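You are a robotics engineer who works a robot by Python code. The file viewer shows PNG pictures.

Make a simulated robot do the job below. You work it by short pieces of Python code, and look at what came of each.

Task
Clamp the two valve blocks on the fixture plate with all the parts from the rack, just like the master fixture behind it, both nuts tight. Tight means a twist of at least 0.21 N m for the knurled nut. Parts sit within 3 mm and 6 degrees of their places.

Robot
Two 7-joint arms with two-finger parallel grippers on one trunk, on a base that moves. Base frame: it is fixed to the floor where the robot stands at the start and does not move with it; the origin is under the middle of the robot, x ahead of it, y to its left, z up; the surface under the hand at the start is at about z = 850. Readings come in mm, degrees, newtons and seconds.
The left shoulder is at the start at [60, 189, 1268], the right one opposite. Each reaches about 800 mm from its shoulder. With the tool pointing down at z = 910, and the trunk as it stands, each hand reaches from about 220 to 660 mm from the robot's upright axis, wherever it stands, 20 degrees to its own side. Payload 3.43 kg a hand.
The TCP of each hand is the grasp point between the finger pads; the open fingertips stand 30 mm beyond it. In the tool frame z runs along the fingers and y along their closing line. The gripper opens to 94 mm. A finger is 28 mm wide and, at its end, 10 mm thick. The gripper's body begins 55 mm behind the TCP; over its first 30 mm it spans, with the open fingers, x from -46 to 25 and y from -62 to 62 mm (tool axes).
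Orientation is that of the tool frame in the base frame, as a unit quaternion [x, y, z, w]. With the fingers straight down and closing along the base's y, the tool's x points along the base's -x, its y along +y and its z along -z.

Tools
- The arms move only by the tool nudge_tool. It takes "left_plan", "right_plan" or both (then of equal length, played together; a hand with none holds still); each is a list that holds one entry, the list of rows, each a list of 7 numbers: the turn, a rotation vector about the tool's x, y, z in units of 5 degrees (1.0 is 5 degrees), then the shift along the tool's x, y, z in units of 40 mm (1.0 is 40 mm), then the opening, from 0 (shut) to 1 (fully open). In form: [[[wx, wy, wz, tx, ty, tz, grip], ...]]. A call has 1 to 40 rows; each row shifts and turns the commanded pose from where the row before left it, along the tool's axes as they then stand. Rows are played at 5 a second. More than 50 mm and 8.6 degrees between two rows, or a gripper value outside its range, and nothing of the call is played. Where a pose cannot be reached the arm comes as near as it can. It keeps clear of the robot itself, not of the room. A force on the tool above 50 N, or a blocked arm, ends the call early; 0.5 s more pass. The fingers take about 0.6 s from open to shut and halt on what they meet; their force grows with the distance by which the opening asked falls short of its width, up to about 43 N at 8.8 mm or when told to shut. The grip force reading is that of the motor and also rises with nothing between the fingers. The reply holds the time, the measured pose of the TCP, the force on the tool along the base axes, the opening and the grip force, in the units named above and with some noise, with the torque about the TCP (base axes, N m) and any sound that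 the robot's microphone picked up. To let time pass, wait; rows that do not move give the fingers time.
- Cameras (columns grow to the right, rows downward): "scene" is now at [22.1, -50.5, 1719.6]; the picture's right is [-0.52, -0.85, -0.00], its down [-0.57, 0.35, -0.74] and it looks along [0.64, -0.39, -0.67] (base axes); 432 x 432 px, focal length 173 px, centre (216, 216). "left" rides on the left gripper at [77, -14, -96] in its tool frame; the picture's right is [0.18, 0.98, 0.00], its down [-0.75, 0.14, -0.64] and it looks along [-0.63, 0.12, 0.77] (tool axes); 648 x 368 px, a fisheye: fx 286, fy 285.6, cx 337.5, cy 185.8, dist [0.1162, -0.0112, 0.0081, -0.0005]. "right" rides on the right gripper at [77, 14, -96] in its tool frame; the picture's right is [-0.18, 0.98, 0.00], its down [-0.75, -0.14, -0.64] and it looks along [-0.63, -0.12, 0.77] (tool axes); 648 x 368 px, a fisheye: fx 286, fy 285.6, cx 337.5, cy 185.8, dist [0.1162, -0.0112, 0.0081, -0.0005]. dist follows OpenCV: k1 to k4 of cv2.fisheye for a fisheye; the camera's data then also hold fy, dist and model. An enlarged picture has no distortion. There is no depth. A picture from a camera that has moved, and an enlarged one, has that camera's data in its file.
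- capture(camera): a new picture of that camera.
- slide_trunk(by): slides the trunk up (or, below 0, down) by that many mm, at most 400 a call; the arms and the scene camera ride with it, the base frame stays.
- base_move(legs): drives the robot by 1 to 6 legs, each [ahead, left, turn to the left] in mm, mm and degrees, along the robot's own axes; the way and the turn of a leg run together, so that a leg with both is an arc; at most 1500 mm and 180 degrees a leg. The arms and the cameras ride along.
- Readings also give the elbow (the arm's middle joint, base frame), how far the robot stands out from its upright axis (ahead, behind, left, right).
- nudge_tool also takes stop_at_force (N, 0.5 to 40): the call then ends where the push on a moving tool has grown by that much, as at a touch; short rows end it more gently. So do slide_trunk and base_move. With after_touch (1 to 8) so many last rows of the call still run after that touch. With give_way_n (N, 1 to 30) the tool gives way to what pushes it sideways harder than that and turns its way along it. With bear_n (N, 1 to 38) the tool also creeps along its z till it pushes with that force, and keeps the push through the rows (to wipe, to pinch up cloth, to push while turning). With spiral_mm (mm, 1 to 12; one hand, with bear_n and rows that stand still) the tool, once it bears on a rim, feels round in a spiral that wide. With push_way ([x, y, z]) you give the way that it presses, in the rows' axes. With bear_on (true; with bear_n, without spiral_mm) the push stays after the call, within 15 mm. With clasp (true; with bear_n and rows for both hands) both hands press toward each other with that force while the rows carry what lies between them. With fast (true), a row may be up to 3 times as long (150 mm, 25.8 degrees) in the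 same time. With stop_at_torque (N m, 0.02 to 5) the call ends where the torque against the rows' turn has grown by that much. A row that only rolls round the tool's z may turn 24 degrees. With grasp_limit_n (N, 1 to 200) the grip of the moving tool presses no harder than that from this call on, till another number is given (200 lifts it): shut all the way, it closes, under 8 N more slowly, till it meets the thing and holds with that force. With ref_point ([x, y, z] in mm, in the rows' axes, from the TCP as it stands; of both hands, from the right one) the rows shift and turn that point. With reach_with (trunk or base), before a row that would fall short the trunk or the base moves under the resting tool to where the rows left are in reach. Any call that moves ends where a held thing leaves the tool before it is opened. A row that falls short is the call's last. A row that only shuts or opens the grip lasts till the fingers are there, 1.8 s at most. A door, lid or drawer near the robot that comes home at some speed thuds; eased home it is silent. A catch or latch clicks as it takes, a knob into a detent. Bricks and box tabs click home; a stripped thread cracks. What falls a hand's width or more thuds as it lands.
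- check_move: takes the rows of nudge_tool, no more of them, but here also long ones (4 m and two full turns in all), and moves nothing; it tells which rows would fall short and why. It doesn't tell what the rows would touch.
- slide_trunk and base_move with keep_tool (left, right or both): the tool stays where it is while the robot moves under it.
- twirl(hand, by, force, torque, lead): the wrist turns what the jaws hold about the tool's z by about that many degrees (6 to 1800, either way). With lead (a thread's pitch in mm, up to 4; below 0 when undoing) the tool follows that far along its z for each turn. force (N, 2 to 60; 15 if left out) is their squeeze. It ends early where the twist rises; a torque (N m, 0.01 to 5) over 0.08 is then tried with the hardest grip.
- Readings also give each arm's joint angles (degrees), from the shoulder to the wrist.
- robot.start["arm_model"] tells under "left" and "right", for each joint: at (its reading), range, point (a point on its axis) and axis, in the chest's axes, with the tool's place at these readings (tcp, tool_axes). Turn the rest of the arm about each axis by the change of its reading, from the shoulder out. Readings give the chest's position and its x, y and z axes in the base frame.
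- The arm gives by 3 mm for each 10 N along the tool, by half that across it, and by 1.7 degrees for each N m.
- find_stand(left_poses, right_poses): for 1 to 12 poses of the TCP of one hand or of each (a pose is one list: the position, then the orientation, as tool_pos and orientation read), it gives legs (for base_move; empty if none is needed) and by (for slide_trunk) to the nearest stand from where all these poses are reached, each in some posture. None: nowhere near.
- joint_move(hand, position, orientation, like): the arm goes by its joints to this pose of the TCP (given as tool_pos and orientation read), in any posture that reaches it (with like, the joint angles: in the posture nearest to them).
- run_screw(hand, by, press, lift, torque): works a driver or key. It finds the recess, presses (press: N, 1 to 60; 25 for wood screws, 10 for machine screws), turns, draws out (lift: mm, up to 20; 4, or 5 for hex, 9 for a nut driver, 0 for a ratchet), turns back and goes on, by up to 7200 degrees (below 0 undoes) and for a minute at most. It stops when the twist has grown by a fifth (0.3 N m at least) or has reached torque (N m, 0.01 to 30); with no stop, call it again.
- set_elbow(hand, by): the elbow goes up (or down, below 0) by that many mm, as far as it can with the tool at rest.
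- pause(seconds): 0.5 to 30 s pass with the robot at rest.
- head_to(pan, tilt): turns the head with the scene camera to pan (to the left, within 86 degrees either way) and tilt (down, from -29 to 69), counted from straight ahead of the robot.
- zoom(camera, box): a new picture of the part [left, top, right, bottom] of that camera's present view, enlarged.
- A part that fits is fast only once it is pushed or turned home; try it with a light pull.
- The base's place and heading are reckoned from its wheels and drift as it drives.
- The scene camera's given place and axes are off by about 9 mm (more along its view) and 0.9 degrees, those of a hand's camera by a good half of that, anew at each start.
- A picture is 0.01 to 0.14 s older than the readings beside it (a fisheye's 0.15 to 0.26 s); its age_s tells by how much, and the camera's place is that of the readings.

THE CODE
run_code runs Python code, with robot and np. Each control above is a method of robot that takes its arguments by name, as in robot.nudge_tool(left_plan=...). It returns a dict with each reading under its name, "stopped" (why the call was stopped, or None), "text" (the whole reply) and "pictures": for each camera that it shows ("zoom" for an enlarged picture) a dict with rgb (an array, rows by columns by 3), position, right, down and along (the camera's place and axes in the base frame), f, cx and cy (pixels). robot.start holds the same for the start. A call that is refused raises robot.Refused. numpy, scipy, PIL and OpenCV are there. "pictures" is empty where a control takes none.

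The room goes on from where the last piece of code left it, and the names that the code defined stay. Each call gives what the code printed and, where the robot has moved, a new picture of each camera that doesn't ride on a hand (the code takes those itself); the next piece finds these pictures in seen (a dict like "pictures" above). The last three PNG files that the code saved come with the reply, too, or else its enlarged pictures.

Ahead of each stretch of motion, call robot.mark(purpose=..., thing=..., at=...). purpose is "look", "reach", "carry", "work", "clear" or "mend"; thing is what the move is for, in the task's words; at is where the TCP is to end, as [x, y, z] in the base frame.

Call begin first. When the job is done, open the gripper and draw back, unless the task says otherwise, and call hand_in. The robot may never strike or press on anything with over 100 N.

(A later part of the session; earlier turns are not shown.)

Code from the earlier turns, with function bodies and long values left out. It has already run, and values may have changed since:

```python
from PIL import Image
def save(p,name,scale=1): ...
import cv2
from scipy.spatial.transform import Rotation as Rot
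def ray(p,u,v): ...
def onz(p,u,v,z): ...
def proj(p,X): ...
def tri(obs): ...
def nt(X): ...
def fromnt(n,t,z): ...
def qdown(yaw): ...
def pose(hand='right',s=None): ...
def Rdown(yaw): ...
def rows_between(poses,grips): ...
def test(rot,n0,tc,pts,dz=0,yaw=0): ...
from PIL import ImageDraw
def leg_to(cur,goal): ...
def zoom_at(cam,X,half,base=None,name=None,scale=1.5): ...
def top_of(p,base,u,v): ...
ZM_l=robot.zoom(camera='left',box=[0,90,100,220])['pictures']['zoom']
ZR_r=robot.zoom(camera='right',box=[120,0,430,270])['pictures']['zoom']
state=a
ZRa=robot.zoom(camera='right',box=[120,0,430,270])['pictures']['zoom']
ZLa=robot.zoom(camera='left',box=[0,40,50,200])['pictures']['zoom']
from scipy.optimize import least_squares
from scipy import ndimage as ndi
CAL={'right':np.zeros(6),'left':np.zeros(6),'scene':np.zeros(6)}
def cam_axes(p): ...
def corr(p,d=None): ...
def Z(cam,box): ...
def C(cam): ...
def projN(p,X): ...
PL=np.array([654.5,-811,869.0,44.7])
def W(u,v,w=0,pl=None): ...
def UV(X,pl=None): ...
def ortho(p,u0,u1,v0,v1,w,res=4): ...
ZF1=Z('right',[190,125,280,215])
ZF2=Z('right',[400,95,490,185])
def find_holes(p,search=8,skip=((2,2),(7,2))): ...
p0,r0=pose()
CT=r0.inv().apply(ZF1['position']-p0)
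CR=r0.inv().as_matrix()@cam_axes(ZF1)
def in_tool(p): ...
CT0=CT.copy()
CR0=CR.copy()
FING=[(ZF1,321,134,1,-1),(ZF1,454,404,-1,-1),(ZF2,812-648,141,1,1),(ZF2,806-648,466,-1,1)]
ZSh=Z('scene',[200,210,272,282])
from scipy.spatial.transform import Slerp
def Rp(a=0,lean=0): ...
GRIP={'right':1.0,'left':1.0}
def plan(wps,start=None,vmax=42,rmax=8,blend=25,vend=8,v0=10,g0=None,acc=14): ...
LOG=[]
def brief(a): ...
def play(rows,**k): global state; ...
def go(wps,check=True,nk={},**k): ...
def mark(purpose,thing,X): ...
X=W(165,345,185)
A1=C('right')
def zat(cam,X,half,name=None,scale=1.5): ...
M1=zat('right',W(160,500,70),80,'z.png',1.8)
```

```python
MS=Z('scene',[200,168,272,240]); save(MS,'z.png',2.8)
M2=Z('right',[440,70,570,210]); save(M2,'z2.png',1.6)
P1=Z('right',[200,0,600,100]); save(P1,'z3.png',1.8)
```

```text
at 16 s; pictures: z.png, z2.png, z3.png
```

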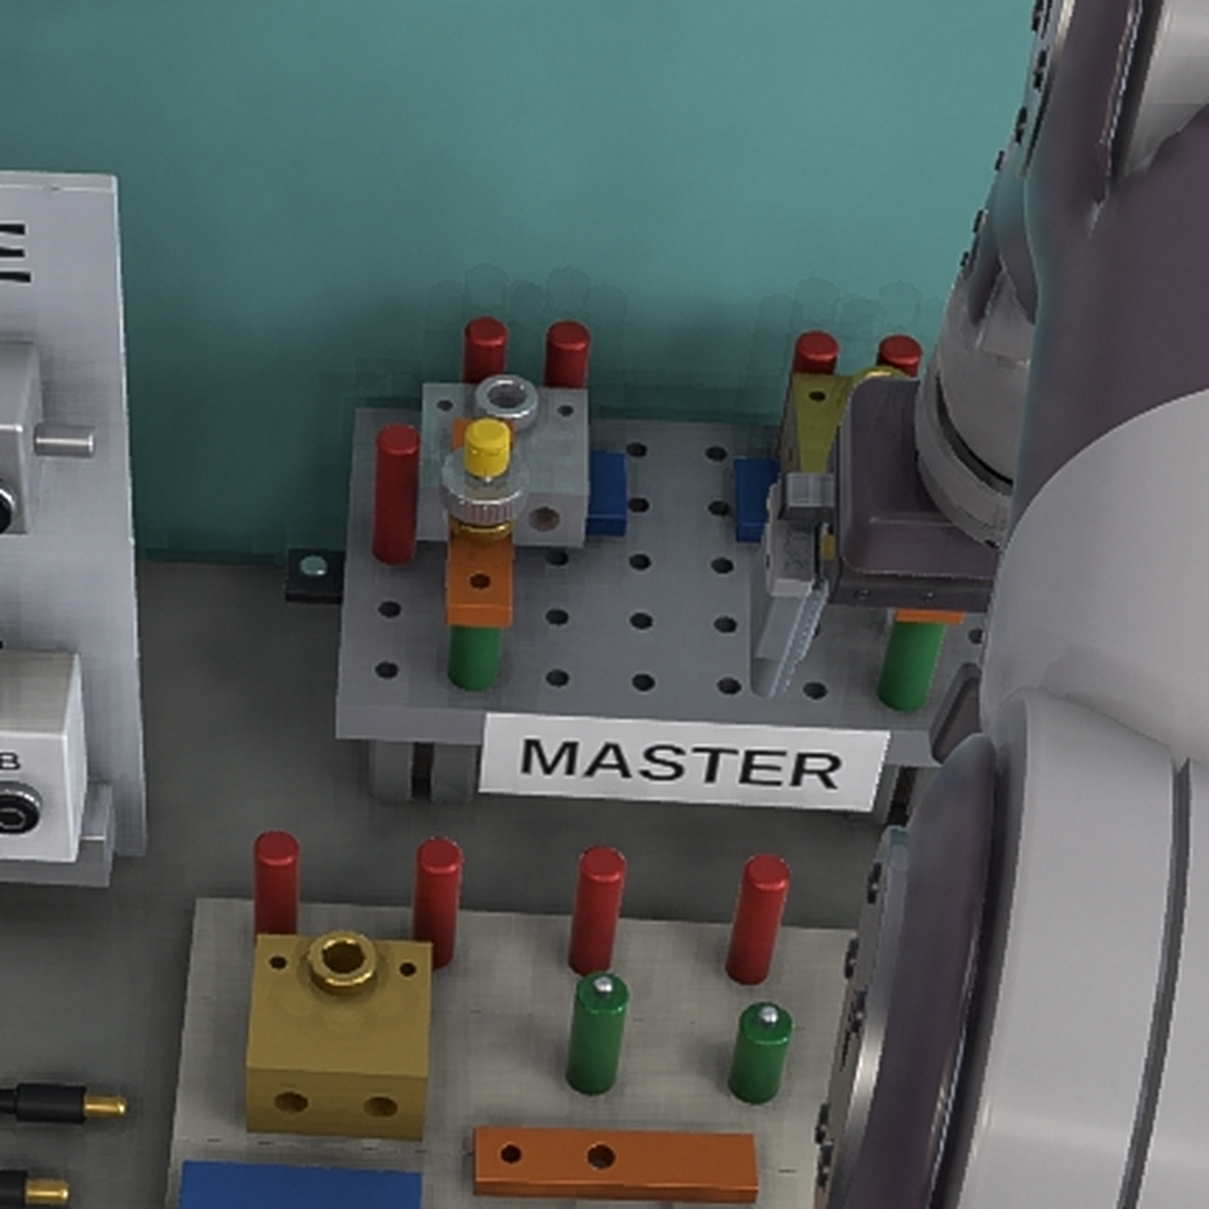

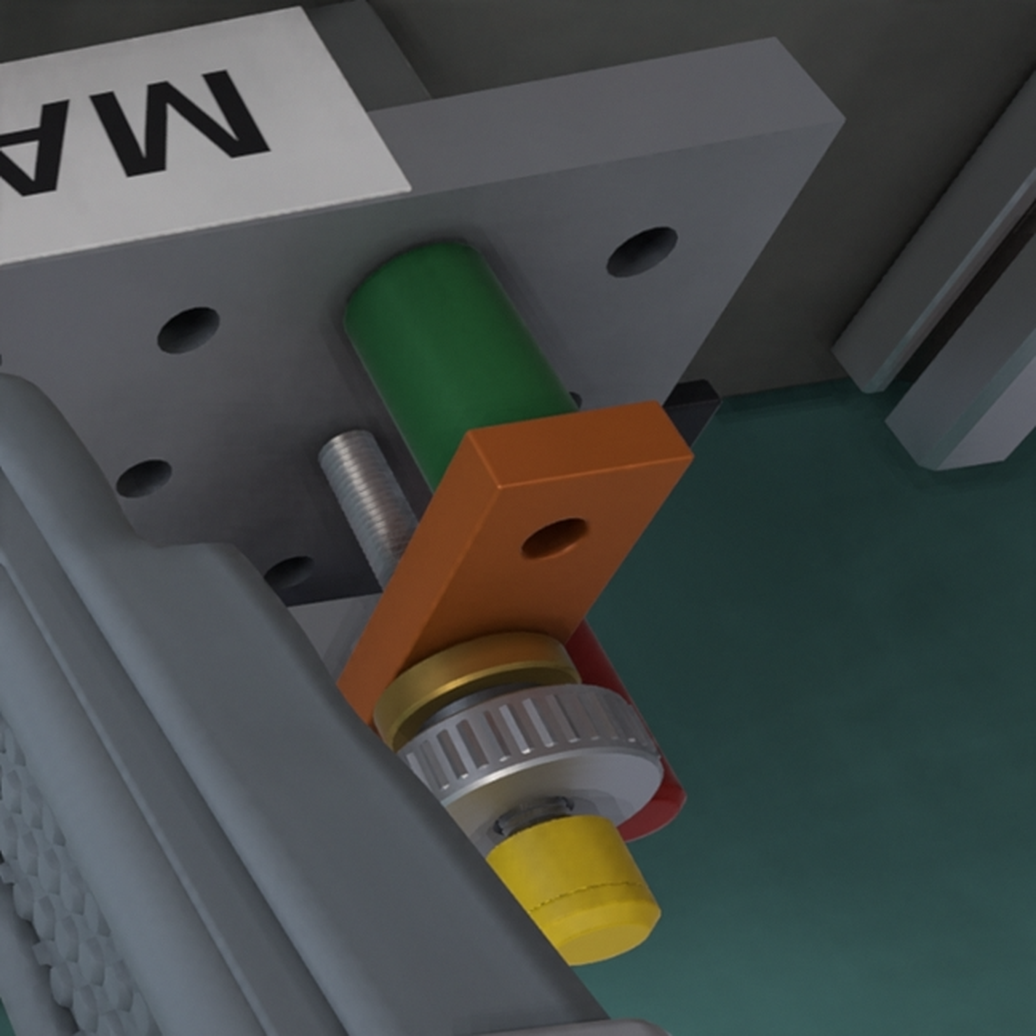

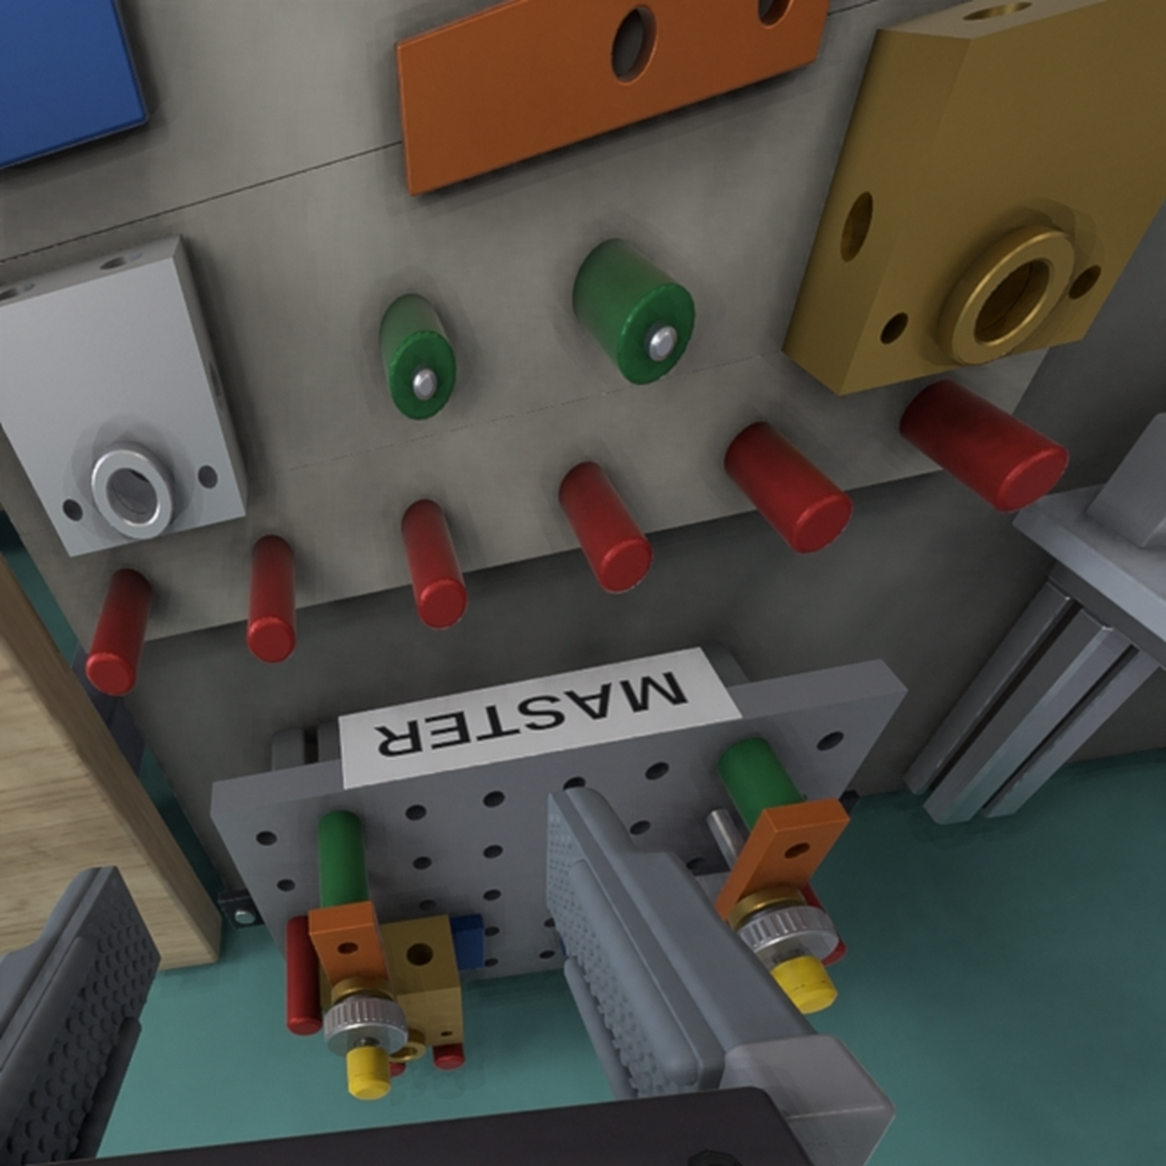

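```python
def to_uv(p):
    q=dict(p); q['position']=UV(p['position'])
    for k in ['right','down','along']: q[k]=UV(np.array(p[k])+PL[:3])
    return q
def fit_local(p,holes,s,off,sr=0.7):
    q=to_uv(p); q['position']=q['position']-off
    X=np.array([[30*(c-1),30*(r_-1),0] for c,r_ in holes],float); px=(np.array(list(holes.values()))+0.5)/s-0.5
    f=lambda d: np.r_[(projN(corr(q,d),X)-px).ravel()/0.4,d[:3]/sr,d[3:]/30]
    o=least_squares(f,np.zeros(6)); print('fit',o.x,np.abs(o.fun[:-6]).max()*0.4); q=corr(q,o.x); q['s']=s; return q
def px(q,u,v): return (u+0.5)/q['s']-0.5,(v+0.5)/q['s']-0.5
off=np.array([0,445,52.])
m1=fit_local(M1,{(8,1):(138,323),(8,2):(201,471),(6,1):(611,241),(6,2):(631,401),(6,3):(647,533),(5,1):(857,199),(5,2):(854,365),(5,3):(852,502),(5,4):(850,617),(5,5):(848,715),(4,5):(1025,690)},1166/648,off)
ms=fit_local(MS,{(1,1):(386,670),(1,2):(389,609),(3,1):(557,678),(3,2):(557,617),(4,1):(643,682),(4,2):(641,621),(4,3):(640,562),(4,4):(638,505),(4,5):(637,451),(5,1):(729,686),(5,2):(725,625),(5,3):(722,565),(5,4):(718,508),(5,5):(716,453),(6,1):(815,690)},1209/432,off)
ZM_l['cam']='left'
ml=fit_local(ZM_l,{(1,1):(687,554),(1,2):(681,627),(1,4):(668,757),(1,5):(663,815),(2,3):(530,632),(3,1):(363,408),(4,1):(180,325),(4,2):(195,416),(4,3):(207,501),(5,3):(28,425),(5,4):(48,508),(5,5):(66,585)},1101/648,off)
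def oz(q,u,v,zz): return onz(q,*px(q,u,v),zz)
def tp(q,b,u,v): return top_of(q,np.array(b,float),*px(q,u,v))
B=oz(m1,815,562,0); T_=tp(m1,B,826,604); print('R parallel front-left',B,T_,'rear',oz(m1,828,731,T_[2]))
hpar=T_[2]
B=oz(m1,713,564,hpar); T_=tp(m1,B,752,793); print('R block front-left',B,T_,'rear',oz(m1,762,967,T_[2]))
print('pin tops',tp(m1,[210,60,0],259,921),tp(m1,[150,120,0],717,1034),tp(ml,[0,60,0],455,822),tp(ms,[0,60,0],398,437),tp(ms,[30,120,0],486,329),tp(ms,[180,120,0],899,347))
T_=tp(m1,[180,0,0],396,668); print('R strap hole',T_,[oz(m1,u,v,T_[2]) for u,v in [(277,625),(478,591)]],tp(m1,oz(m1,277,625,T_[2]),273,552),'cap',tp(m1,[180,30,0],463,1122))
T_=tp(ml,[30,0,0],306,580); print('L strap hole',T_,[oz(ml,u,v,T_[2]) for u,v in [(236,517),(375,573),(389,808)]],tp(ml,oz(ml,375,573,T_[2]),420,551),'cap',tp(ml,[30,30,0],77,774))
for n,a_,b_ in [('L block front right top',(587,493),(147,617)),('L block rear left top',(423,383),(493,867)),('boss',(506,396),(297,802)),('L par fr top',(627,515),(198,567))]:
    print(n,tri([(ms,*px(ms,*a_)),(ml,*px(ml,*b_))]))
print('L par',oz(ms,627,534,0),oz(ms,627,453,hpar),oz(ml,640,785,0),oz(ml,617,800,hpar),'R par',oz(ms,737,540,0),oz(ms,735,460,hpar))
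```

```text
fit [-0.1  -0.07 -0.04  0.36 -6.77 36.05] 0.2959144458685614
fit [ 0.7   0.47  0.46  9.42  1.74 47.85] 0.3954466117767197
fit [  0.37  -0.22   0.5  -22.68   0.67  29.64] 1.1893849980937716
R parallel front-left [125.39  73.64   0.  ] [125.07  73.6    7.97] rear [124.72 110.88   7.97]
R block front-left [141.36  59.07   7.97] [141.47  59.08  46.49] rear [141.63 115.79  46.49]
pin tops [210.15  59.97  55.27] [150.18 120.    55.08] [ 0.02 59.99 54.23] [ 0.14 60.   55.66] [ 30.08 120.    55.73] [179.46 120.12  55.27]
R strap hole [180.06  -0.01  57.86] [array([190.69, -11.23,  57.86]), array([169.23, -11.82,  57.86])] [190.9  -11.28  48.26] cap [180.34  29.96  98.95]
L strap hole [30.   -0.   46.18] [array([ 40.01, -12.08,  46.18]), array([ 18.58, -12.66,  46.18]), array([19.18, 80.28, 46.18])] [ 18.91 -12.84  37.11] cap [30.1  29.95 87.23]
L block front right top (array([68.05, 56.35, 35.98]), [0.3, 0.3])
L block rear left top (array([  8.31, 111.57,  35.82]), [0.2, 0.2])
boss (array([38.33, 97.17, 44.06]), [0.0, 0.0])
L par fr top (array([84.97, 74.65,  8.9 ]), [0.2, 0.2])
L par [85.72 74.22  0.  ] [ 85.54 109.31   7.97] [  5.57 109.47   0.  ] [  4.52 107.23   7.97] R par [125.94  73.64   0.  ] [125.62 108.04   7.97]
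at 16 s; pictures: none, as the robot has not moved
```

```python
GRIDV=[]  # (picture, {hole:px})
PTS={}    # name -> list of (picture,u,v)
def addgrid(p):
    h=find_holes(p)
    if len(h)>=3: GRIDV.append((p,{k:v[0] for k,v in h.items()}))
    D=np.array([[b[0]-30*(k[0]-1),b[1]-30*(k[1]-1)] for k,(x,b) in h.items()])
    return (len(h),D.mean(0),D.std(0)) if len(h) else (0,)
def addpt(n,p,u,v,s): PTS.setdefault(n,[]).append((p,(u+0.5)/s-0.5,(v+0.5)/s-0.5))
addgrid(ZRa)
for n,a_,b_ in [('pin3',(562,907),(627,568)),('pin2',(676,936),(822,523)),('pin6',(165,807),(110,673)),('green1',(588,838),(662,342)),('bboss',(763,891),(1007,300)),('sboss',(254,724),(131,494)),('bh1',(721,871),(894,328)),('bh2',(804,895),(1085,282)),('sh1',(208,704),(72,510)),('sh2',(319,736),(208,476)),('strapB',(624,711),(633,43))]:
    addpt(n,ZRa,*a_,1101/648); addpt(n,P1,*b_,1166/648)
EXTRA=[]
def BA(verbose=True,sp=0.3,sr=0.06):
    global PL
    names=list(PTS); X0=[tri([(corr(p),u,v) for p,u,v in PTS[n]])[0] for n in names]
    keys={}
    for p in [g[0] for g in GRIDV]+[o[0] for n in names for o in PTS[n]]: keys.setdefault(tuple(p['position']),len(keys))
    nv=len(keys)
    def f(x):
        d=x[:6]; pl=x[6:10]; dy=x[10]; dv=x[11:11+6*nv].reshape(-1,6); X=x[11+6*nv:].reshape(-1,3)
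        cc=lambda p: corr(corr(p,d),dv[keys[tuple(p['position'])]])
        res=[d[:3]/0.4,d[3:]/3.5,[(dy-0.9)/0.6],(dv[:,:3]/sr).ravel(),(dv[:,3:]/sp).ravel()]
        for p,h in GRIDV:
            K=np.array(list(h)); res.append(((projN(cc(p),W(30*(K[:,0]-1.),30*(K[:,1]-1.),0,pl))-np.array(list(h.values())))/0.35).ravel())
        for n,Xi in zip(names,X):
            for p,u,v in PTS[n]: res.append((projN(cc(p),Xi)[0]-[u,v])/0.7)
        for (p,u,v,sx,sy),w in zip(FING,[3,3,3,15]):
            res.append((projN(corr(in_tool(p),d),[sx*13.7,sy*(47.05+dy),29.8])[0]-[u,v])/w)
        for e in EXTRA: res.append(e(d,pl))
        return np.concatenate([np.ravel(r_) for r_ in res])
    x0=np.r_[CAL['right'],PL,0.9,np.zeros(6*nv),np.ravel(X0)]
    o=least_squares(f,x0,loss='soft_l1',f_scale=2,x_scale='jac'); x=o.x
    CAL['right']=x[:6]; PL=x[6:10]
    sd=np.sqrt(np.diag(np.linalg.inv(o.jac.T@o.jac)))
    print('cal',x[:6],'+-',sd[:6],'\nPL',PL,'+-',sd[6:10],'dy',round(x[10],2),'rms',np.sqrt(np.mean(o.fun**2)).round(2))
    if verbose:
        print(x[11:11+6*nv].reshape(-1,6))
        for n,Xi in zip(names,x[11+6*nv:].reshape(-1,3)): print(n,UV(Xi))
CT0=np.array([77,14.2,-95.7])
BA()
```

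```text
cal [-0.23  0.37 -0.27  3.47 -1.82  1.39] +- [0.15 0.14 0.1  0.4  0.49 1.14] 
PL [ 650.37 -808.91  867.09   45.2 ] +- [0.61 0.94 1.06 0.12] dy 1.08 rms 0.35
[[-0.02  0.01 -0.01  0.05  0.13 -0.04]
 [ 0.02 -0.01 -0.   -0.09 -0.11  0.03]]
pin3 [ 76.56 355.81  53.02]
pin2 [ 20.54 354.77  53.09]
pin6 [244.99 353.82  54.81]
green1 [ 77.5  304.3   52.43]
bboss [ -9.15 315.35  44.17]
sboss [221.44 315.2   31.8 ]
bh1 [ 11.85 317.91  37.08]
bh2 [-32.07 317.83  37.43]
sh1 [242.5  317.54  25.84]
sh2 [198.44 317.37  25.92]
strapB [ 79.6  264.69   9.21]
at 16 s; pictures: none, as the robot has not moved
```

```python
CTS=[CT]
def ctlog():
    p=C('right'); p0,r0=pose(); Rt=Rot.from_matrix(cam_axes(p)@CR0.T); CTS.append(Rt.inv().apply(p['position']-p0)); return (Rt.inv()*r0).as_rotvec(degrees=True)
print(ctlog(),CTS)
X=W(188.8,354.3,98); mark('reach','red stop pin',W(188.8,354.3,60))
a=go([(X,Rp(0),36)])
print(ctlog(),CTS[-1])
G1=zat('right',W(188.8,350,35),75,'z.png',1.6)
P2=Z('right',[200,0,600,100]); save(P2,'z2.png',1.8)
```

```text
[ 0.07 -0.11  0.06] [array([ 76.95,  14.54, -95.23]), array([ 76.22,  14.47, -96.68])]
t 17.1 uvw [188.55 354.13 100.71] rot [ 0.23  0.34 -0.09] F [-0.07 -0.78 -0.7 ] Tq [0.02 0.01 0.02] gap 35.9 gf 0.0 stop None ["right joints allow a turn about the tool's z of: [180.0, -160.0]"]
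[ 0.11  0.01 -0.09] [ 75.96  15.81 -96.49]
at 17 s; pictures: scene, z.png, z2.png
```

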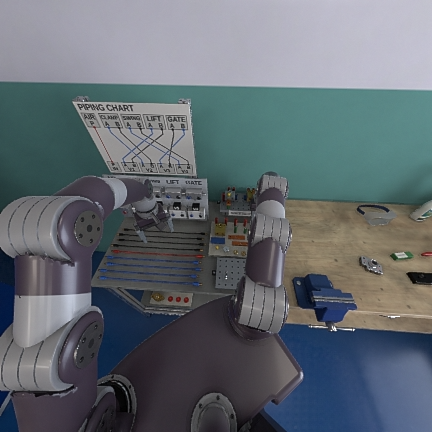

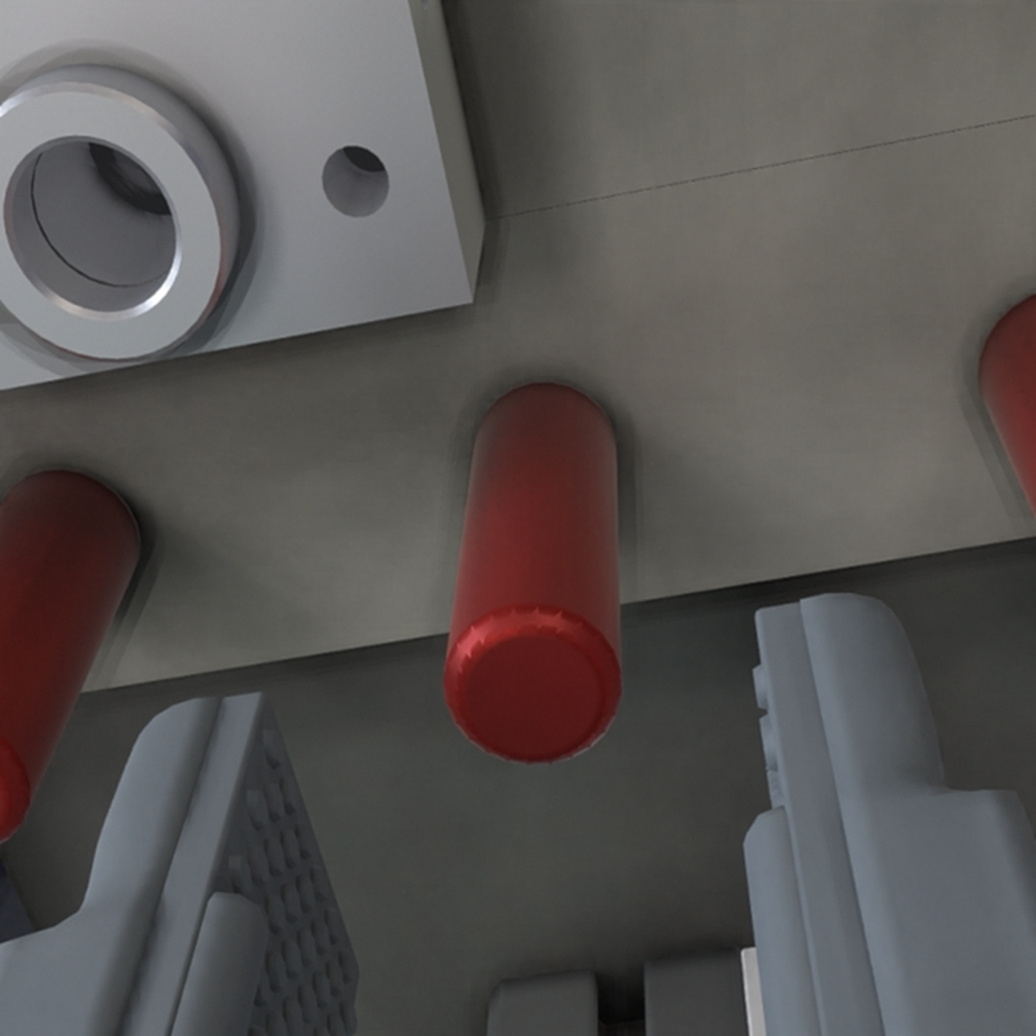

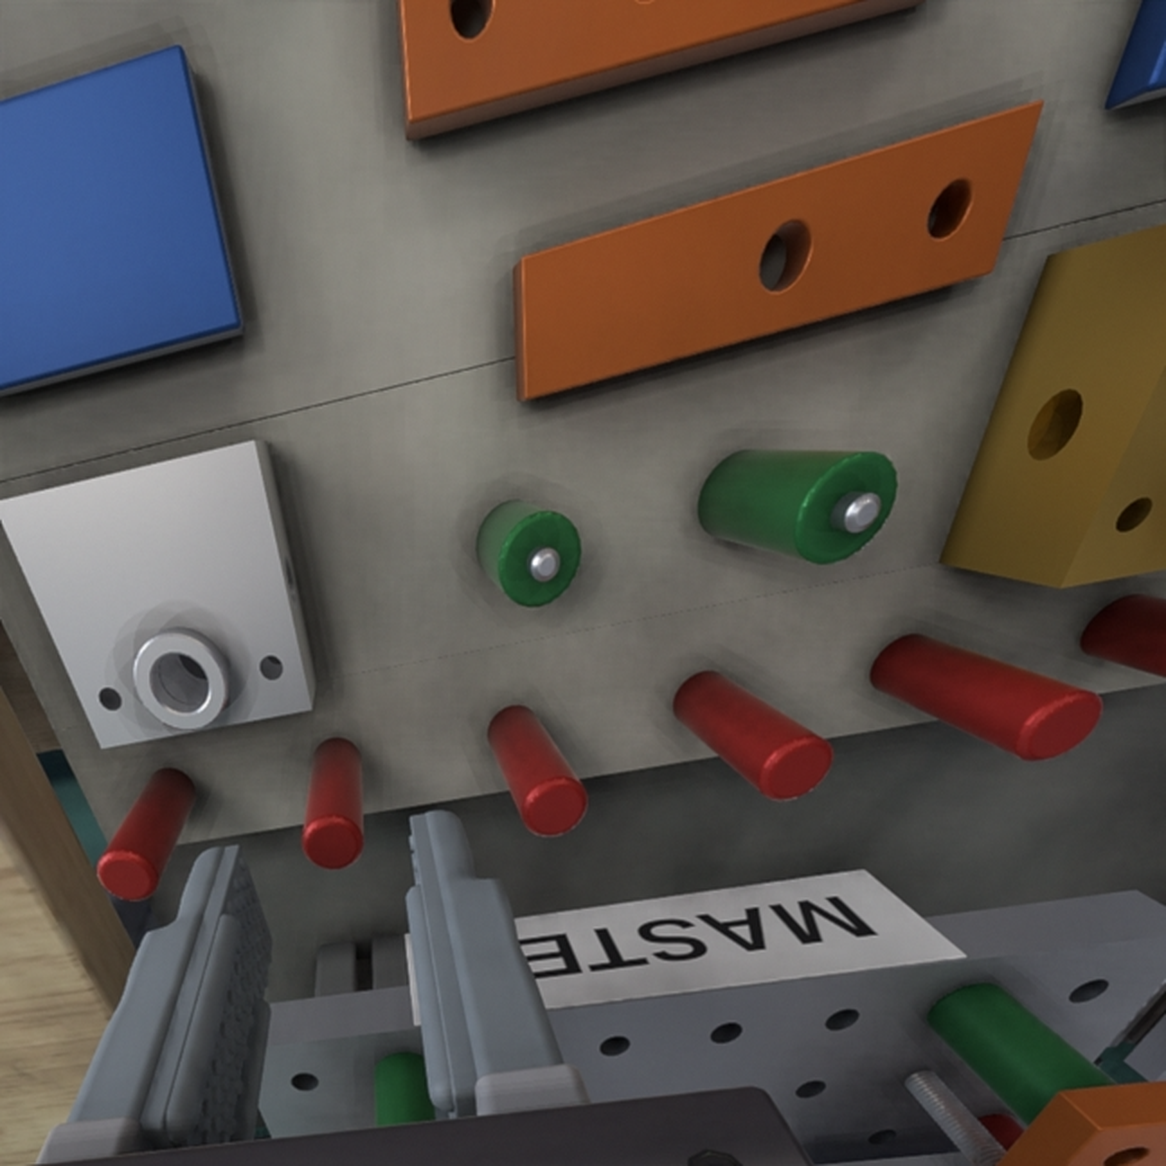

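```python
for n,b_ in [('pin3',(795,769)),('pin2',(1064,727)),('pin6',(126,876)),('green1',(862,511)),('sboss',(178,682)),('bh1',(1134,514)),('sh1',(110,699)),('sh2',(271,667)),('strapB',(785,256))]: addpt(n,P2,*b_,1166/648)
for n,a_,b_ in [('pin4',(441,604),(554,809)),('pin5',(271,640),(332,844)),('green2',(424,383),(544,564)),('strapB2',None,(949,209))]:
    if a_: addpt(n,P1,*a_,1166/648)
    addpt(n,P2,*b_,1166/648)
addpt('strapB2',ZRa,688,731,1101/648)
addpt('pin5',G1,534,696,1036/648); addpt('sh2',G1,355,181,1036/648)
def fing_res(p,u,v,s,sx,sy,gap):
    u,v=(u+0.5)/s-0.5,(v+0.5)/s-0.5
    return lambda d,pl: (projN(corr(in_tool(p),d),[sx*13.7,sy*(gap/2+1.05),29.8])[0]-[u,v])/3
EXTRA+= [fing_res(G1,263,692,1036/648,1,-1,35.9),fing_res(G1,756,609,1036/648,1,1,35.9)]
BA()
def cpose():
    p=C('right'); Rt=Rot.from_matrix(cam_axes(p)@CR0.T); return p['position']-Rt.apply(CT0),Rt
p_,r_=cpose(); print(UV(p_),(Rp().inv()*r_).as_rotvec(degrees=True), UV(pose()[0]))
for u,v in [(263,692),(756,609)]: print(onz(corr(in_tool(G1)),u/1.6,v/1.6,29.8))
```

```text
cal [-0.11  0.58 -0.24  2.93 -1.47  1.3 ] +- [0.13 0.12 0.1  0.34 0.37 0.88] 
PL [ 649.49 -809.48  867.07   45.31] +- [0.52 0.76 0.84 0.11] dy 1.08 rms 0.56
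[[ 0.    0.03 -0.02  0.19  0.01 -0.05]
 [ 0.01 -0.    0.01  0.08 -0.56  0.73]
 [-0.   -0.01 -0.   -0.27  0.35 -0.68]]
pin3 [ 76.78 356.89  50.97]
pin2 [ 20.24 356.12  52.02]
pin6 [245.77 355.43  52.51]
green1 [ 77.44 305.69  50.27]
bboss [ -9.54 316.4   42.96]
sboss [221.99 316.48  29.74]
bh1 [ 11.33 319.16  35.  ]
bh2 [-32.55 318.85  36.3 ]
sh1 [243.03 318.73  23.77]
sh2 [198.89 318.62  23.91]
strapB [ 79.42 265.68   7.14]
pin4 [134.13 355.48  53.35]
pin5 [189.24 354.85  55.19]
green2 [133.69 305.77  37.81]
strapB2 [ 49.53 264.95   7.52]
[187.88 355.82 101.51] [0.12 0.34 0.12] [189.49 354.78 100.73]
[ 13.79 -19.09  29.8 ]
[13.99 18.87 29.8 ]
at 17 s; pictures: none, as the robot has not moved
```

```python
c=robot.capture(camera='right'); print(c['text'], [k for k in c])
for i in range(3):
    a=robot.pause(seconds=0.5); state=a; p_,r_=cpose(); print(a['clock'],UV(pose()[0]),(Rp().inv()*pose()[1]).as_rotvec(degrees=True),UV(p_),(Rp().inv()*r_).as_rotvec(degrees=True),a['chest position'],a['chest axes'][2],a['robot x, y, heading'])
G1b=Z('right',[250,40,400,190]); G1c=Z('right',[250,40,400,190])
```

```text
taken ['stopped', 'text', 'taken', 'pictures']
17.6 [189.49 354.78 100.73] [ 0.12  0.3  -0.12] [188.47 354.82 102.43] [ 0.13  0.32 -0.02] [400.8, -1018.3, 1266.0] [0.0022, 0.0016, 1.0] [398.8, -1019.1, 79.1]
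18.1 [189.49 354.78 100.83] [ 0.12  0.3  -0.12] [188.47 354.86 102.47] [ 0.13  0.3  -0.02] [400.8, -1018.3, 1266.0] [0.0022, 0.0016, 1.0] [398.8, -1019.1, 79.1]
18.6 [189.49 354.78 100.83] [ 0.12  0.3  -0.12] [188.4  354.93 102.47] [ 0.13  0.3  -0.02] [400.8, -1018.3, 1266.0] [0.0022, 0.0016, 1.0] [398.8, -1019.1, 79.1]
at 19 s; pictures: scene, 111_zoom.png, 112_zoom.png
```

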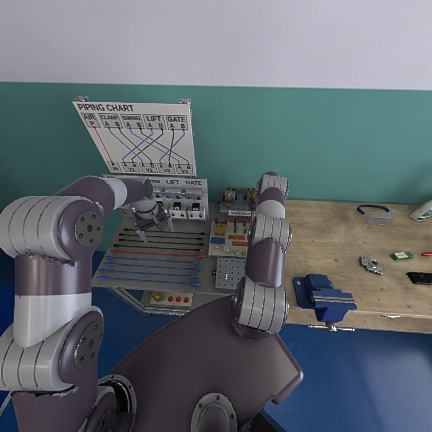

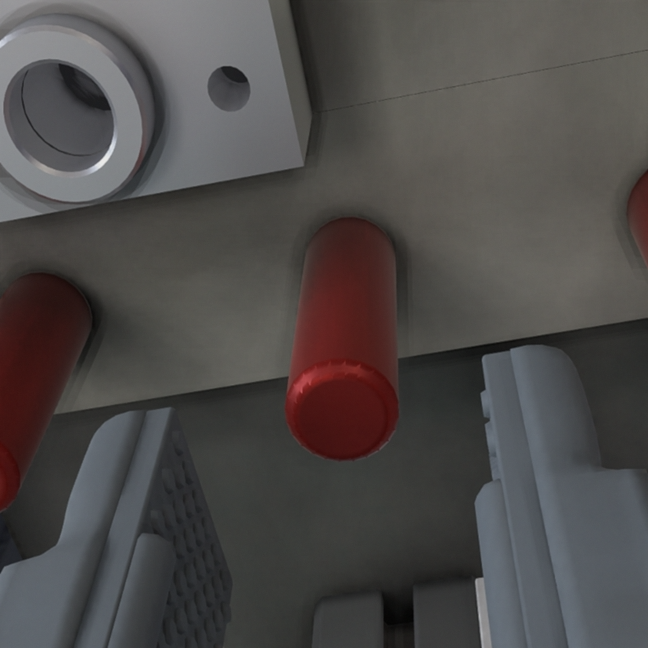

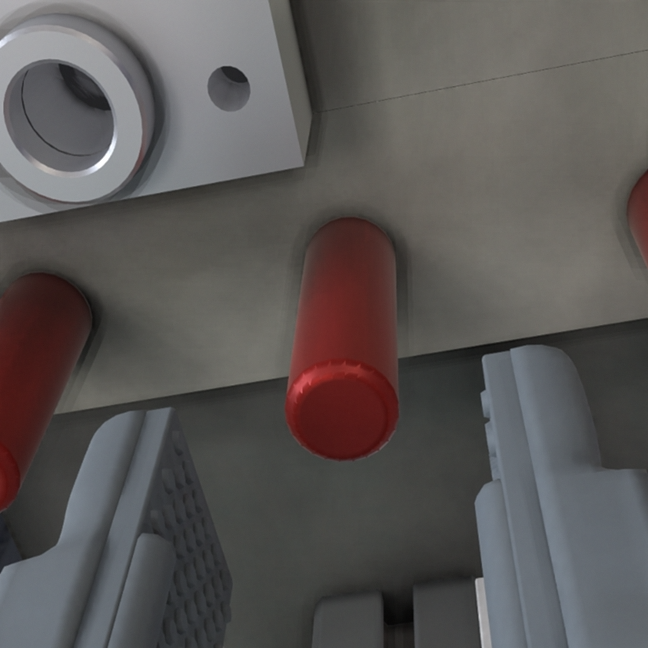

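```python
def feat(p,X,w,h=8,res=10):
    q=in_tool(p); q=corr(q)
    xx,yy=np.meshgrid(np.arange(-h,h,1/res)+X[0],np.arange(-h,h,1/res)+X[1])
    pxs=projN(q,np.c_[xx.ravel(),yy.ravel(),np.full(xx.size,w)]).astype(np.float32)
    return cv2.remap(p['rgb'],pxs[:,0].reshape(xx.shape),pxs[:,1].reshape(xx.shape),cv2.INTER_CUBIC).astype(np.float32).mean(2)
Xh=onz(corr(in_tool(G1)),355/1.6,181/1.6,76); print(Xh)
print(cv2.phaseCorrelate(feat(G1,Xh,76),feat(G1b,Xh,76)))
def circ(c,r,n=48,ax=None):
    t=np.linspace(0,2*np.pi,n,endpoint=False); return np.c_[c[0]+r*np.cos(t),c[1]+r*np.sin(t),np.full(n,c[2])]
def redmask(rgb):
    f=rgb.astype(float); return (f[...,0]-0.5*(f[...,1]+f[...,2]))/(f.sum(2)/3+15)
def greenmask(rgb):
    f=rgb.astype(float); return (f[...,1]-0.5*(f[...,0]+f[...,2]))/(f.sum(2)/3+15)
from skimage import measure
```

```text
[ 37.09 -10.23  76.  ]
((-2.54969068103928, -2.9553988234147965), 0.9642837463319301)
Traceback (most recent call last):
  File "code29", line 15, in <module>
    from skimage import measure
ModuleNotFoundError: No module named 'skimage'
at 19 s; pictures: none, as the robot has not moved
```

```python
def rays(p,U):
    c=np.c_[(U[:,0]-p['cx'])/p['f'],(U[:,1]-p['cy'])/p.get('fy',p['f']),np.ones(len(U))]
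    d=c@np.array([p['right'],p['down'],p['along']]); return d/np.linalg.norm(d,axis=1)[:,None]
def blob_contour(score,seed,thr,up=3):
    s=cv2.resize(cv2.GaussianBlur(score.astype(np.float32),(0,0),0.8),None,fx=up,fy=up,interpolation=cv2.INTER_LINEAR)
    m=ndi.binary_fill_holes(s>thr); lab,n=ndi.label(m); i=lab[int(seed[1]*up),int(seed[0]*up)]
    assert i>0,'no blob at seed'
    cs,_=cv2.findContours((lab==i).astype(np.uint8),cv2.RETR_EXTERNAL,cv2.CHAIN_APPROX_NONE); c=max(cs,key=len)[::6,0].astype(float)
    c=(c+0.5)/up-0.5; H,Wd=score.shape
    return c[(c[:,0]>2)&(c[:,1]>2)&(c[:,0]<Wd-3)&(c[:,1]<H-3)]
def prof(pts,step=0.25):
    pts=np.array(pts,float); h=np.arange(pts[0,0],pts[-1,0]+1e-6,step); return h,np.interp(h,pts[:,0],pts[:,1])
def sil_res(o,D,c,hr,tilt=(0,0)):
    h,r_=hr; z=c[2]+h
    s=(z[None,:]-o[2])/D[:,2:3]
    dx=o[0]+s*D[:,0:1]-c[0]-tilt[0]*h; dy=o[1]+s*D[:,1:2]-c[1]-tilt[1]*h
    return (np.hypot(dx,dy)-r_[None,:]).min(1)
def draw(p,q,lines,name,pts=None,s=1.5):
    im=Image.fromarray(p['rgb']).resize((int(648*s),int(648*s)),Image.LANCZOS); d=ImageDraw.Draw(im)
    for L in lines:
        U=(projN(q,L)+0.5)*s-0.5; d.line([tuple(x) for x in U]+[tuple(U[0])],fill='cyan')
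    if pts is not None:
        for x in (pts+0.5)*s-0.5: d.point(tuple(x),fill='yellow')
    if name: im.save(name)
    return im
def fit_cyl(p,c0,hr,score,thr,seedh=None,name=None,sz=1.0,free_r=False):
    q=to_uv(corr(p)); seed=projN(q,np.array(c0)+[0,0,hr[0][-1]*0.7 if seedh is None else seedh])[0]
    U=blob_contour(score(p['rgb']),seed,thr); D=rays(q,U)
    f=lambda x: np.r_[sil_res(q['position'],D,x[:3],(hr[0],hr[1]+x[3]))/0.1/np.sqrt(len(U)/20),(x[2]-c0[2])/sz,x[3]/(1 if free_r else 0.03)]
    o=least_squares(f,np.r_[c0,0],loss='cauchy',f_scale=0.5,diff_step=None); x=o.x
    r_=sil_res(q['position'],D,x[:3],(hr[0],hr[1]+x[3]))
    if name: draw(p,q,[circ(x[:3],hr[1][0]+x[3]),circ(x[:3]+[0,0,hr[0][-1]],hr[1][-1]+x[3])],name,U)
    return x,np.median(np.abs(r_)),np.mean(np.abs(r_)<0.3)
RED=prof([(0,7),(54,7),(55,6)])
sc_=redmask(G1b['rgb']); print(sc_[300,345],sc_[230,350],sc_[410,340],sc_[300,450],sc_[470,350])
print(fit_cyl(G1b,[189,355,-1],RED,redmask,0.3,name='z.png',sz=5,free_r=True),fit_cyl(G1b,[189,355,-1],RED,redmask,0.3,sz=5))
print(UV(cpose()[0]))
```

```text
0.8447368421052631 0.5304878048780488 1.015527950310559 0.022304832713754646 -0.006818181818181817
(array([171.43, 280.08, 192.79,  -6.87]), np.float64(0.01860371117056319), np.float64(1.0)) (array([189.77, 354.62,   1.56,   0.71]), np.float64(0.10114531998974385), np.float64(0.8298611111111112))
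[188.4  354.93 102.47]
at 19 s; pictures: z.png
```

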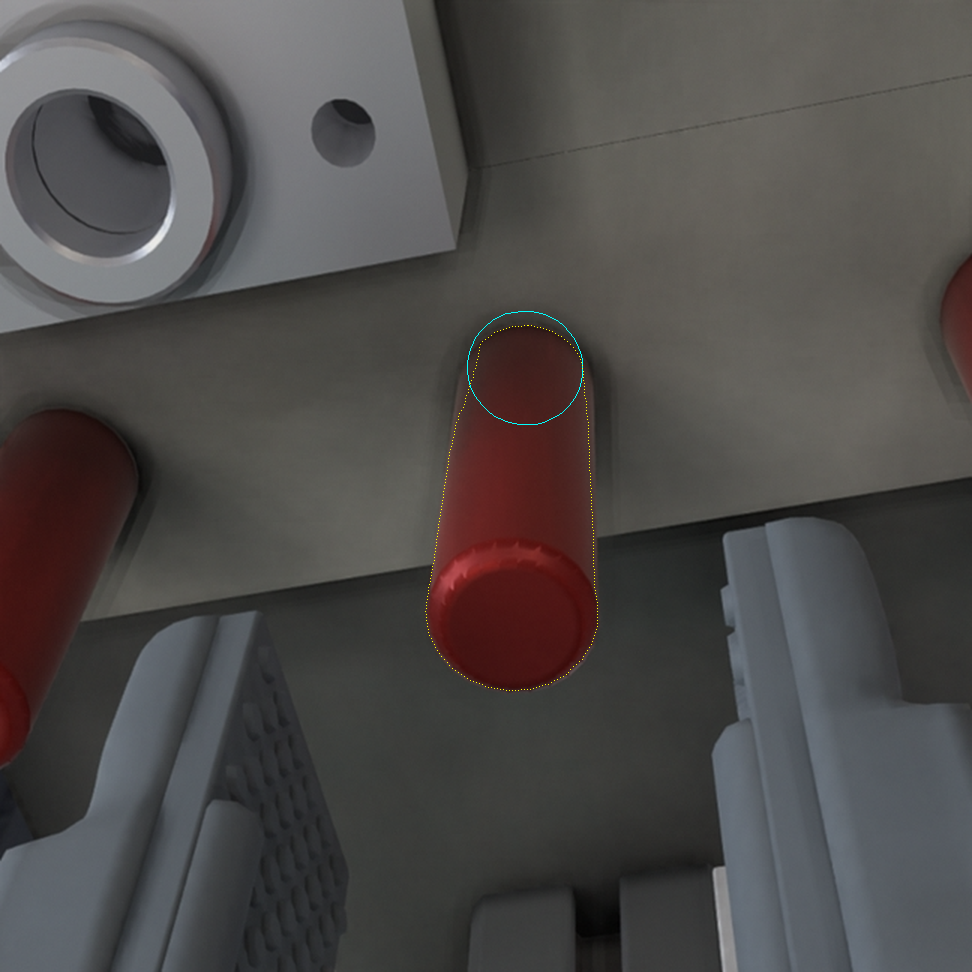

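```python
def rob(r,s=0.15): return np.sign(r)*np.sqrt(np.log1p((r/s)**2))
def fit_cyl(p,c0,hr,score,thr,seedh=None,name=None,sz=1.0,sr=0.03,st=1e-4,keep=None):
    q=to_uv(corr(p)); seed=projN(q,np.array(c0)+[0,0,hr[0][-1]*0.7 if seedh is None else seedh])[0]
    U=blob_contour(score(p['rgb']),seed,thr)
    if keep is not None: U=U[keep(U,q)]
    D=rays(q,U); x=np.r_[c0,0,0,0]
    g=lambda x: sil_res(q['position'],D,x[:3],(hr[0],hr[1]+x[3]),x[4:])
    for s in [1.5,0.15]:
        f=lambda x: np.r_[rob(g(x),s)*(1.5 if s>1 else 1)/np.sqrt(len(U)/30),(x[2]-c0[2])/sz,x[3]/sr,x[4:]/st]
        x=least_squares(f,x,x_scale=[1,1,1,.1,.01,.01]).x
    r_=g(x); L=hr[0][-1]
    if name: draw(p,q,[circ(x[:3],hr[1][0]+x[3]),circ(x[:3]+[x[4]*L,x[5]*L,L],hr[1][-1]+x[3])],name,U)
    return x,round(float(np.median(np.abs(r_))),3),round(float(np.mean(np.abs(r_)<0.3)),2)
RED=prof([(0,8),(53.5,8),(55,6.5)])
print(fit_cyl(G1b,[189,355,-1],RED,redmask,0.13,name='z.png',sz=3,sr=0.5),fit_cyl(G1b,[189,355,-1],RED,redmask,0.13,sz=5),fit_cyl(G1b,[189,355,-1],RED,redmask,0.13,sz=1,st=0.02))
for P_ in [ZRa,P1,P2]:
    for u in [-35,21,77,133,189,245]:
        try: print(u,fit_cyl(P_,[u,355,0],RED,redmask,0.16,sz=0.01,sr=0.5))
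        except Exception as e: print(u,'x')
```

```text
(array([189.67, 354.62,   1.77,   0.05,   0.  ,  -0.  ]), 0.057, 0.97) (array([189.6 , 354.36,   2.31,   0.  ,   0.  ,  -0.  ]), 0.055, 0.97) (array([189.57, 354.99,   0.73,   0.03,   0.01,   0.  ]), 0.051, 1.0)
-35 (array([-31.45, 347.59,   0.  ,   0.28,   0.  ,   0.  ]), 42.812, 0.14)
21 (array([ 21.73, 354.96,   0.  ,   0.74,   0.  ,   0.  ]), 38.682, 0.16)
77 (array([ 77.72, 355.43,   0.  ,   0.67,  -0.  ,  -0.  ]), 0.191, 0.61)
133 x
189 x
245 (array([245.67, 354.52,   0.  ,   0.42,  -0.  ,   0.  ]), 94.992, 0.09)
-35 (array([-35.95, 356.05,   0.  ,   0.23,  -0.  ,  -0.  ]), 0.128, 0.75)
21 (array([ 20.83, 355.94,   0.  ,   0.35,  -0.  ,   0.  ]), 0.102, 0.8)
77 (array([ 77.44, 355.77,   0.  ,   0.41,  -0.  ,   0.  ]), 0.124, 0.94)
133 (array([133.83, 355.77,   0.  ,   0.38,  -0.  ,   0.  ]), 0.107, 0.87)
189 (array([190.1 , 355.69,   0.  ,   0.37,   0.  ,  -0.  ]), 0.123, 0.81)
245 (array([246.62, 355.75,   0.  ,   0.39,   0.  ,   0.  ]), 0.141, 0.76)
-35 x
21 (array([ 23.18, 355.08,   0.  ,   0.12,   0.  ,   0.  ]), 0.066, 0.94)
77 (array([ 78.65, 355.01,   0.  ,   0.14,   0.  ,   0.  ]), 0.082, 0.94)
133 (array([133.94, 354.91,  -0.  ,   0.11,   0.  ,   0.  ]), 0.105, 0.81)
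189 (array([189.2 , 354.69,  -0.  ,   0.07,   0.  ,  -0.  ]), 0.096, 0.85)
245 (array([244.51, 354.69,   0.  ,   0.03,  -0.  ,   0.  ]), 20.918, 0.28)
at 19 s; pictures: z.png
```

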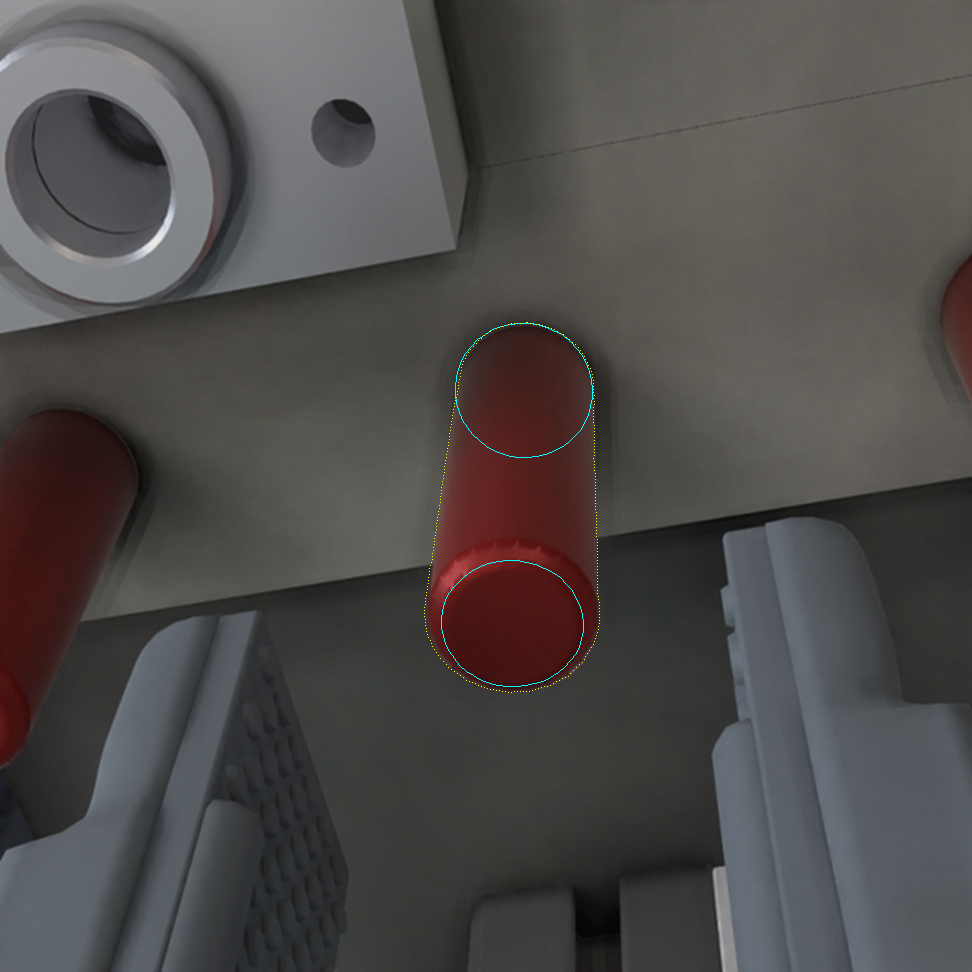

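```python
pin=fit_cyl(G1b,[189,355,0],RED,redmask,0.13,sz=2)[0][:3]
st=cpose(); tgt=W(*(pin+[0,0,60]))
rows=plan([(tgt,Rp(0),30)],start=st,vmax=18,v0=8,vend=5,acc=8)
rows+=[[0,0,0,0,0,0,0.0]]
a=play(rows)
print(UV(tgt),UV(cpose()[0]))
G2=Z('right',[250,80,400,230]); save(G2,'z.png',1.5)
```

```text
t 20.2 uvw [191.96 353.56  59.13] rot [ 0.06  0.15 -0.08] F [-0.35  0.36  0.1 ] Tq [ 0.03 -0.01  0.02] gap 14.5 gf 43.0 stop None ["right joints allow a turn about the tool's z of: [180.0, -160.0]"]
[189.62 354.43  62.17] [190.81 353.26  58.82]
at 20 s; pictures: scene, z.png
```

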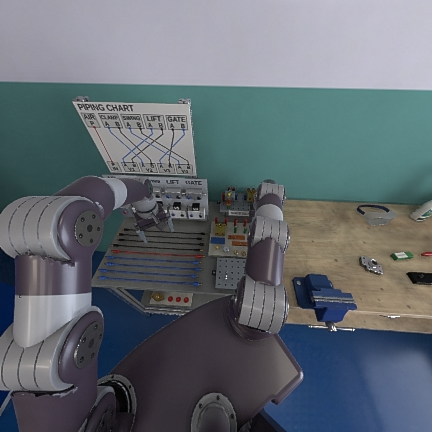

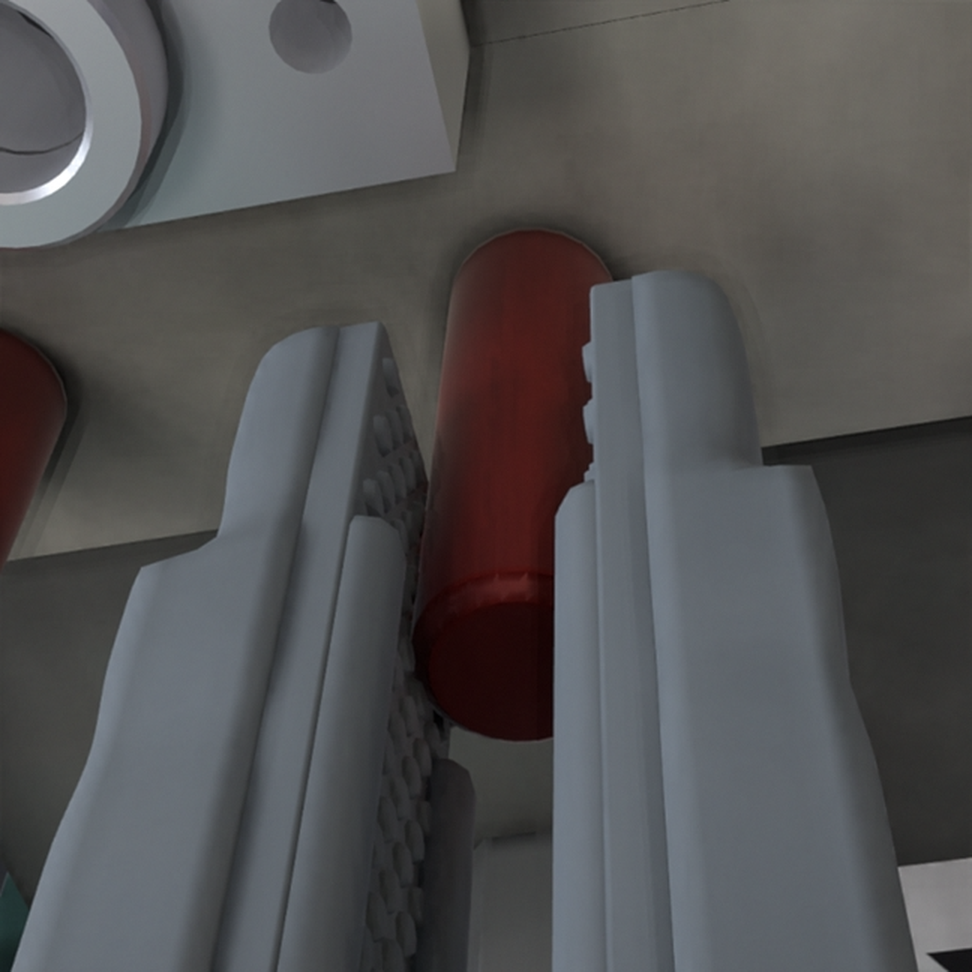

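```python
print(fit_cyl(G2,[190,354,0],RED,redmask,0.13,sz=3,name='z0.png'))
st=cpose(); u0=UV(st[0])
X=W(180,120,92); mark('carry','red stop pin',W(180,120,59))
a=go([(W(u0[0],u0[1],130),None,0),(W(180,150,125),None,0),(X,Rp(0),0)],start=st,blend=30,v0=7,acc=12)
H1=Z('right',[250,30,400,180]); save(H1,'z.png',1.5)
H1w=Z('right',[130,0,530,200]); save(H1w,'z2.png',1.5)
print(UV(cpose()[0]),addgrid(H1w))
```

```text
(array([190.5 , 354.81,   0.37,  -0.  ,   0.  ,  -0.  ]), 0.175, 0.56)
t 22.8 uvw [177.95 119.16  92.13] rot [ 0.09 -0.21  0.03] F [ 0.28 -0.71 -0.2 ] Tq [-0.02  0.01 -0.02] gap 14.5 gf 43.0 stop None ["right joints allow a turn about the tool's z of: [350.0, -320.0]"]
[179.25 119.05  91.39] (22, array([ 1.31, -2.87]), array([0.14, 0.11]))
at 23 s; pictures: scene, z0.png, z.png, z2.png
```

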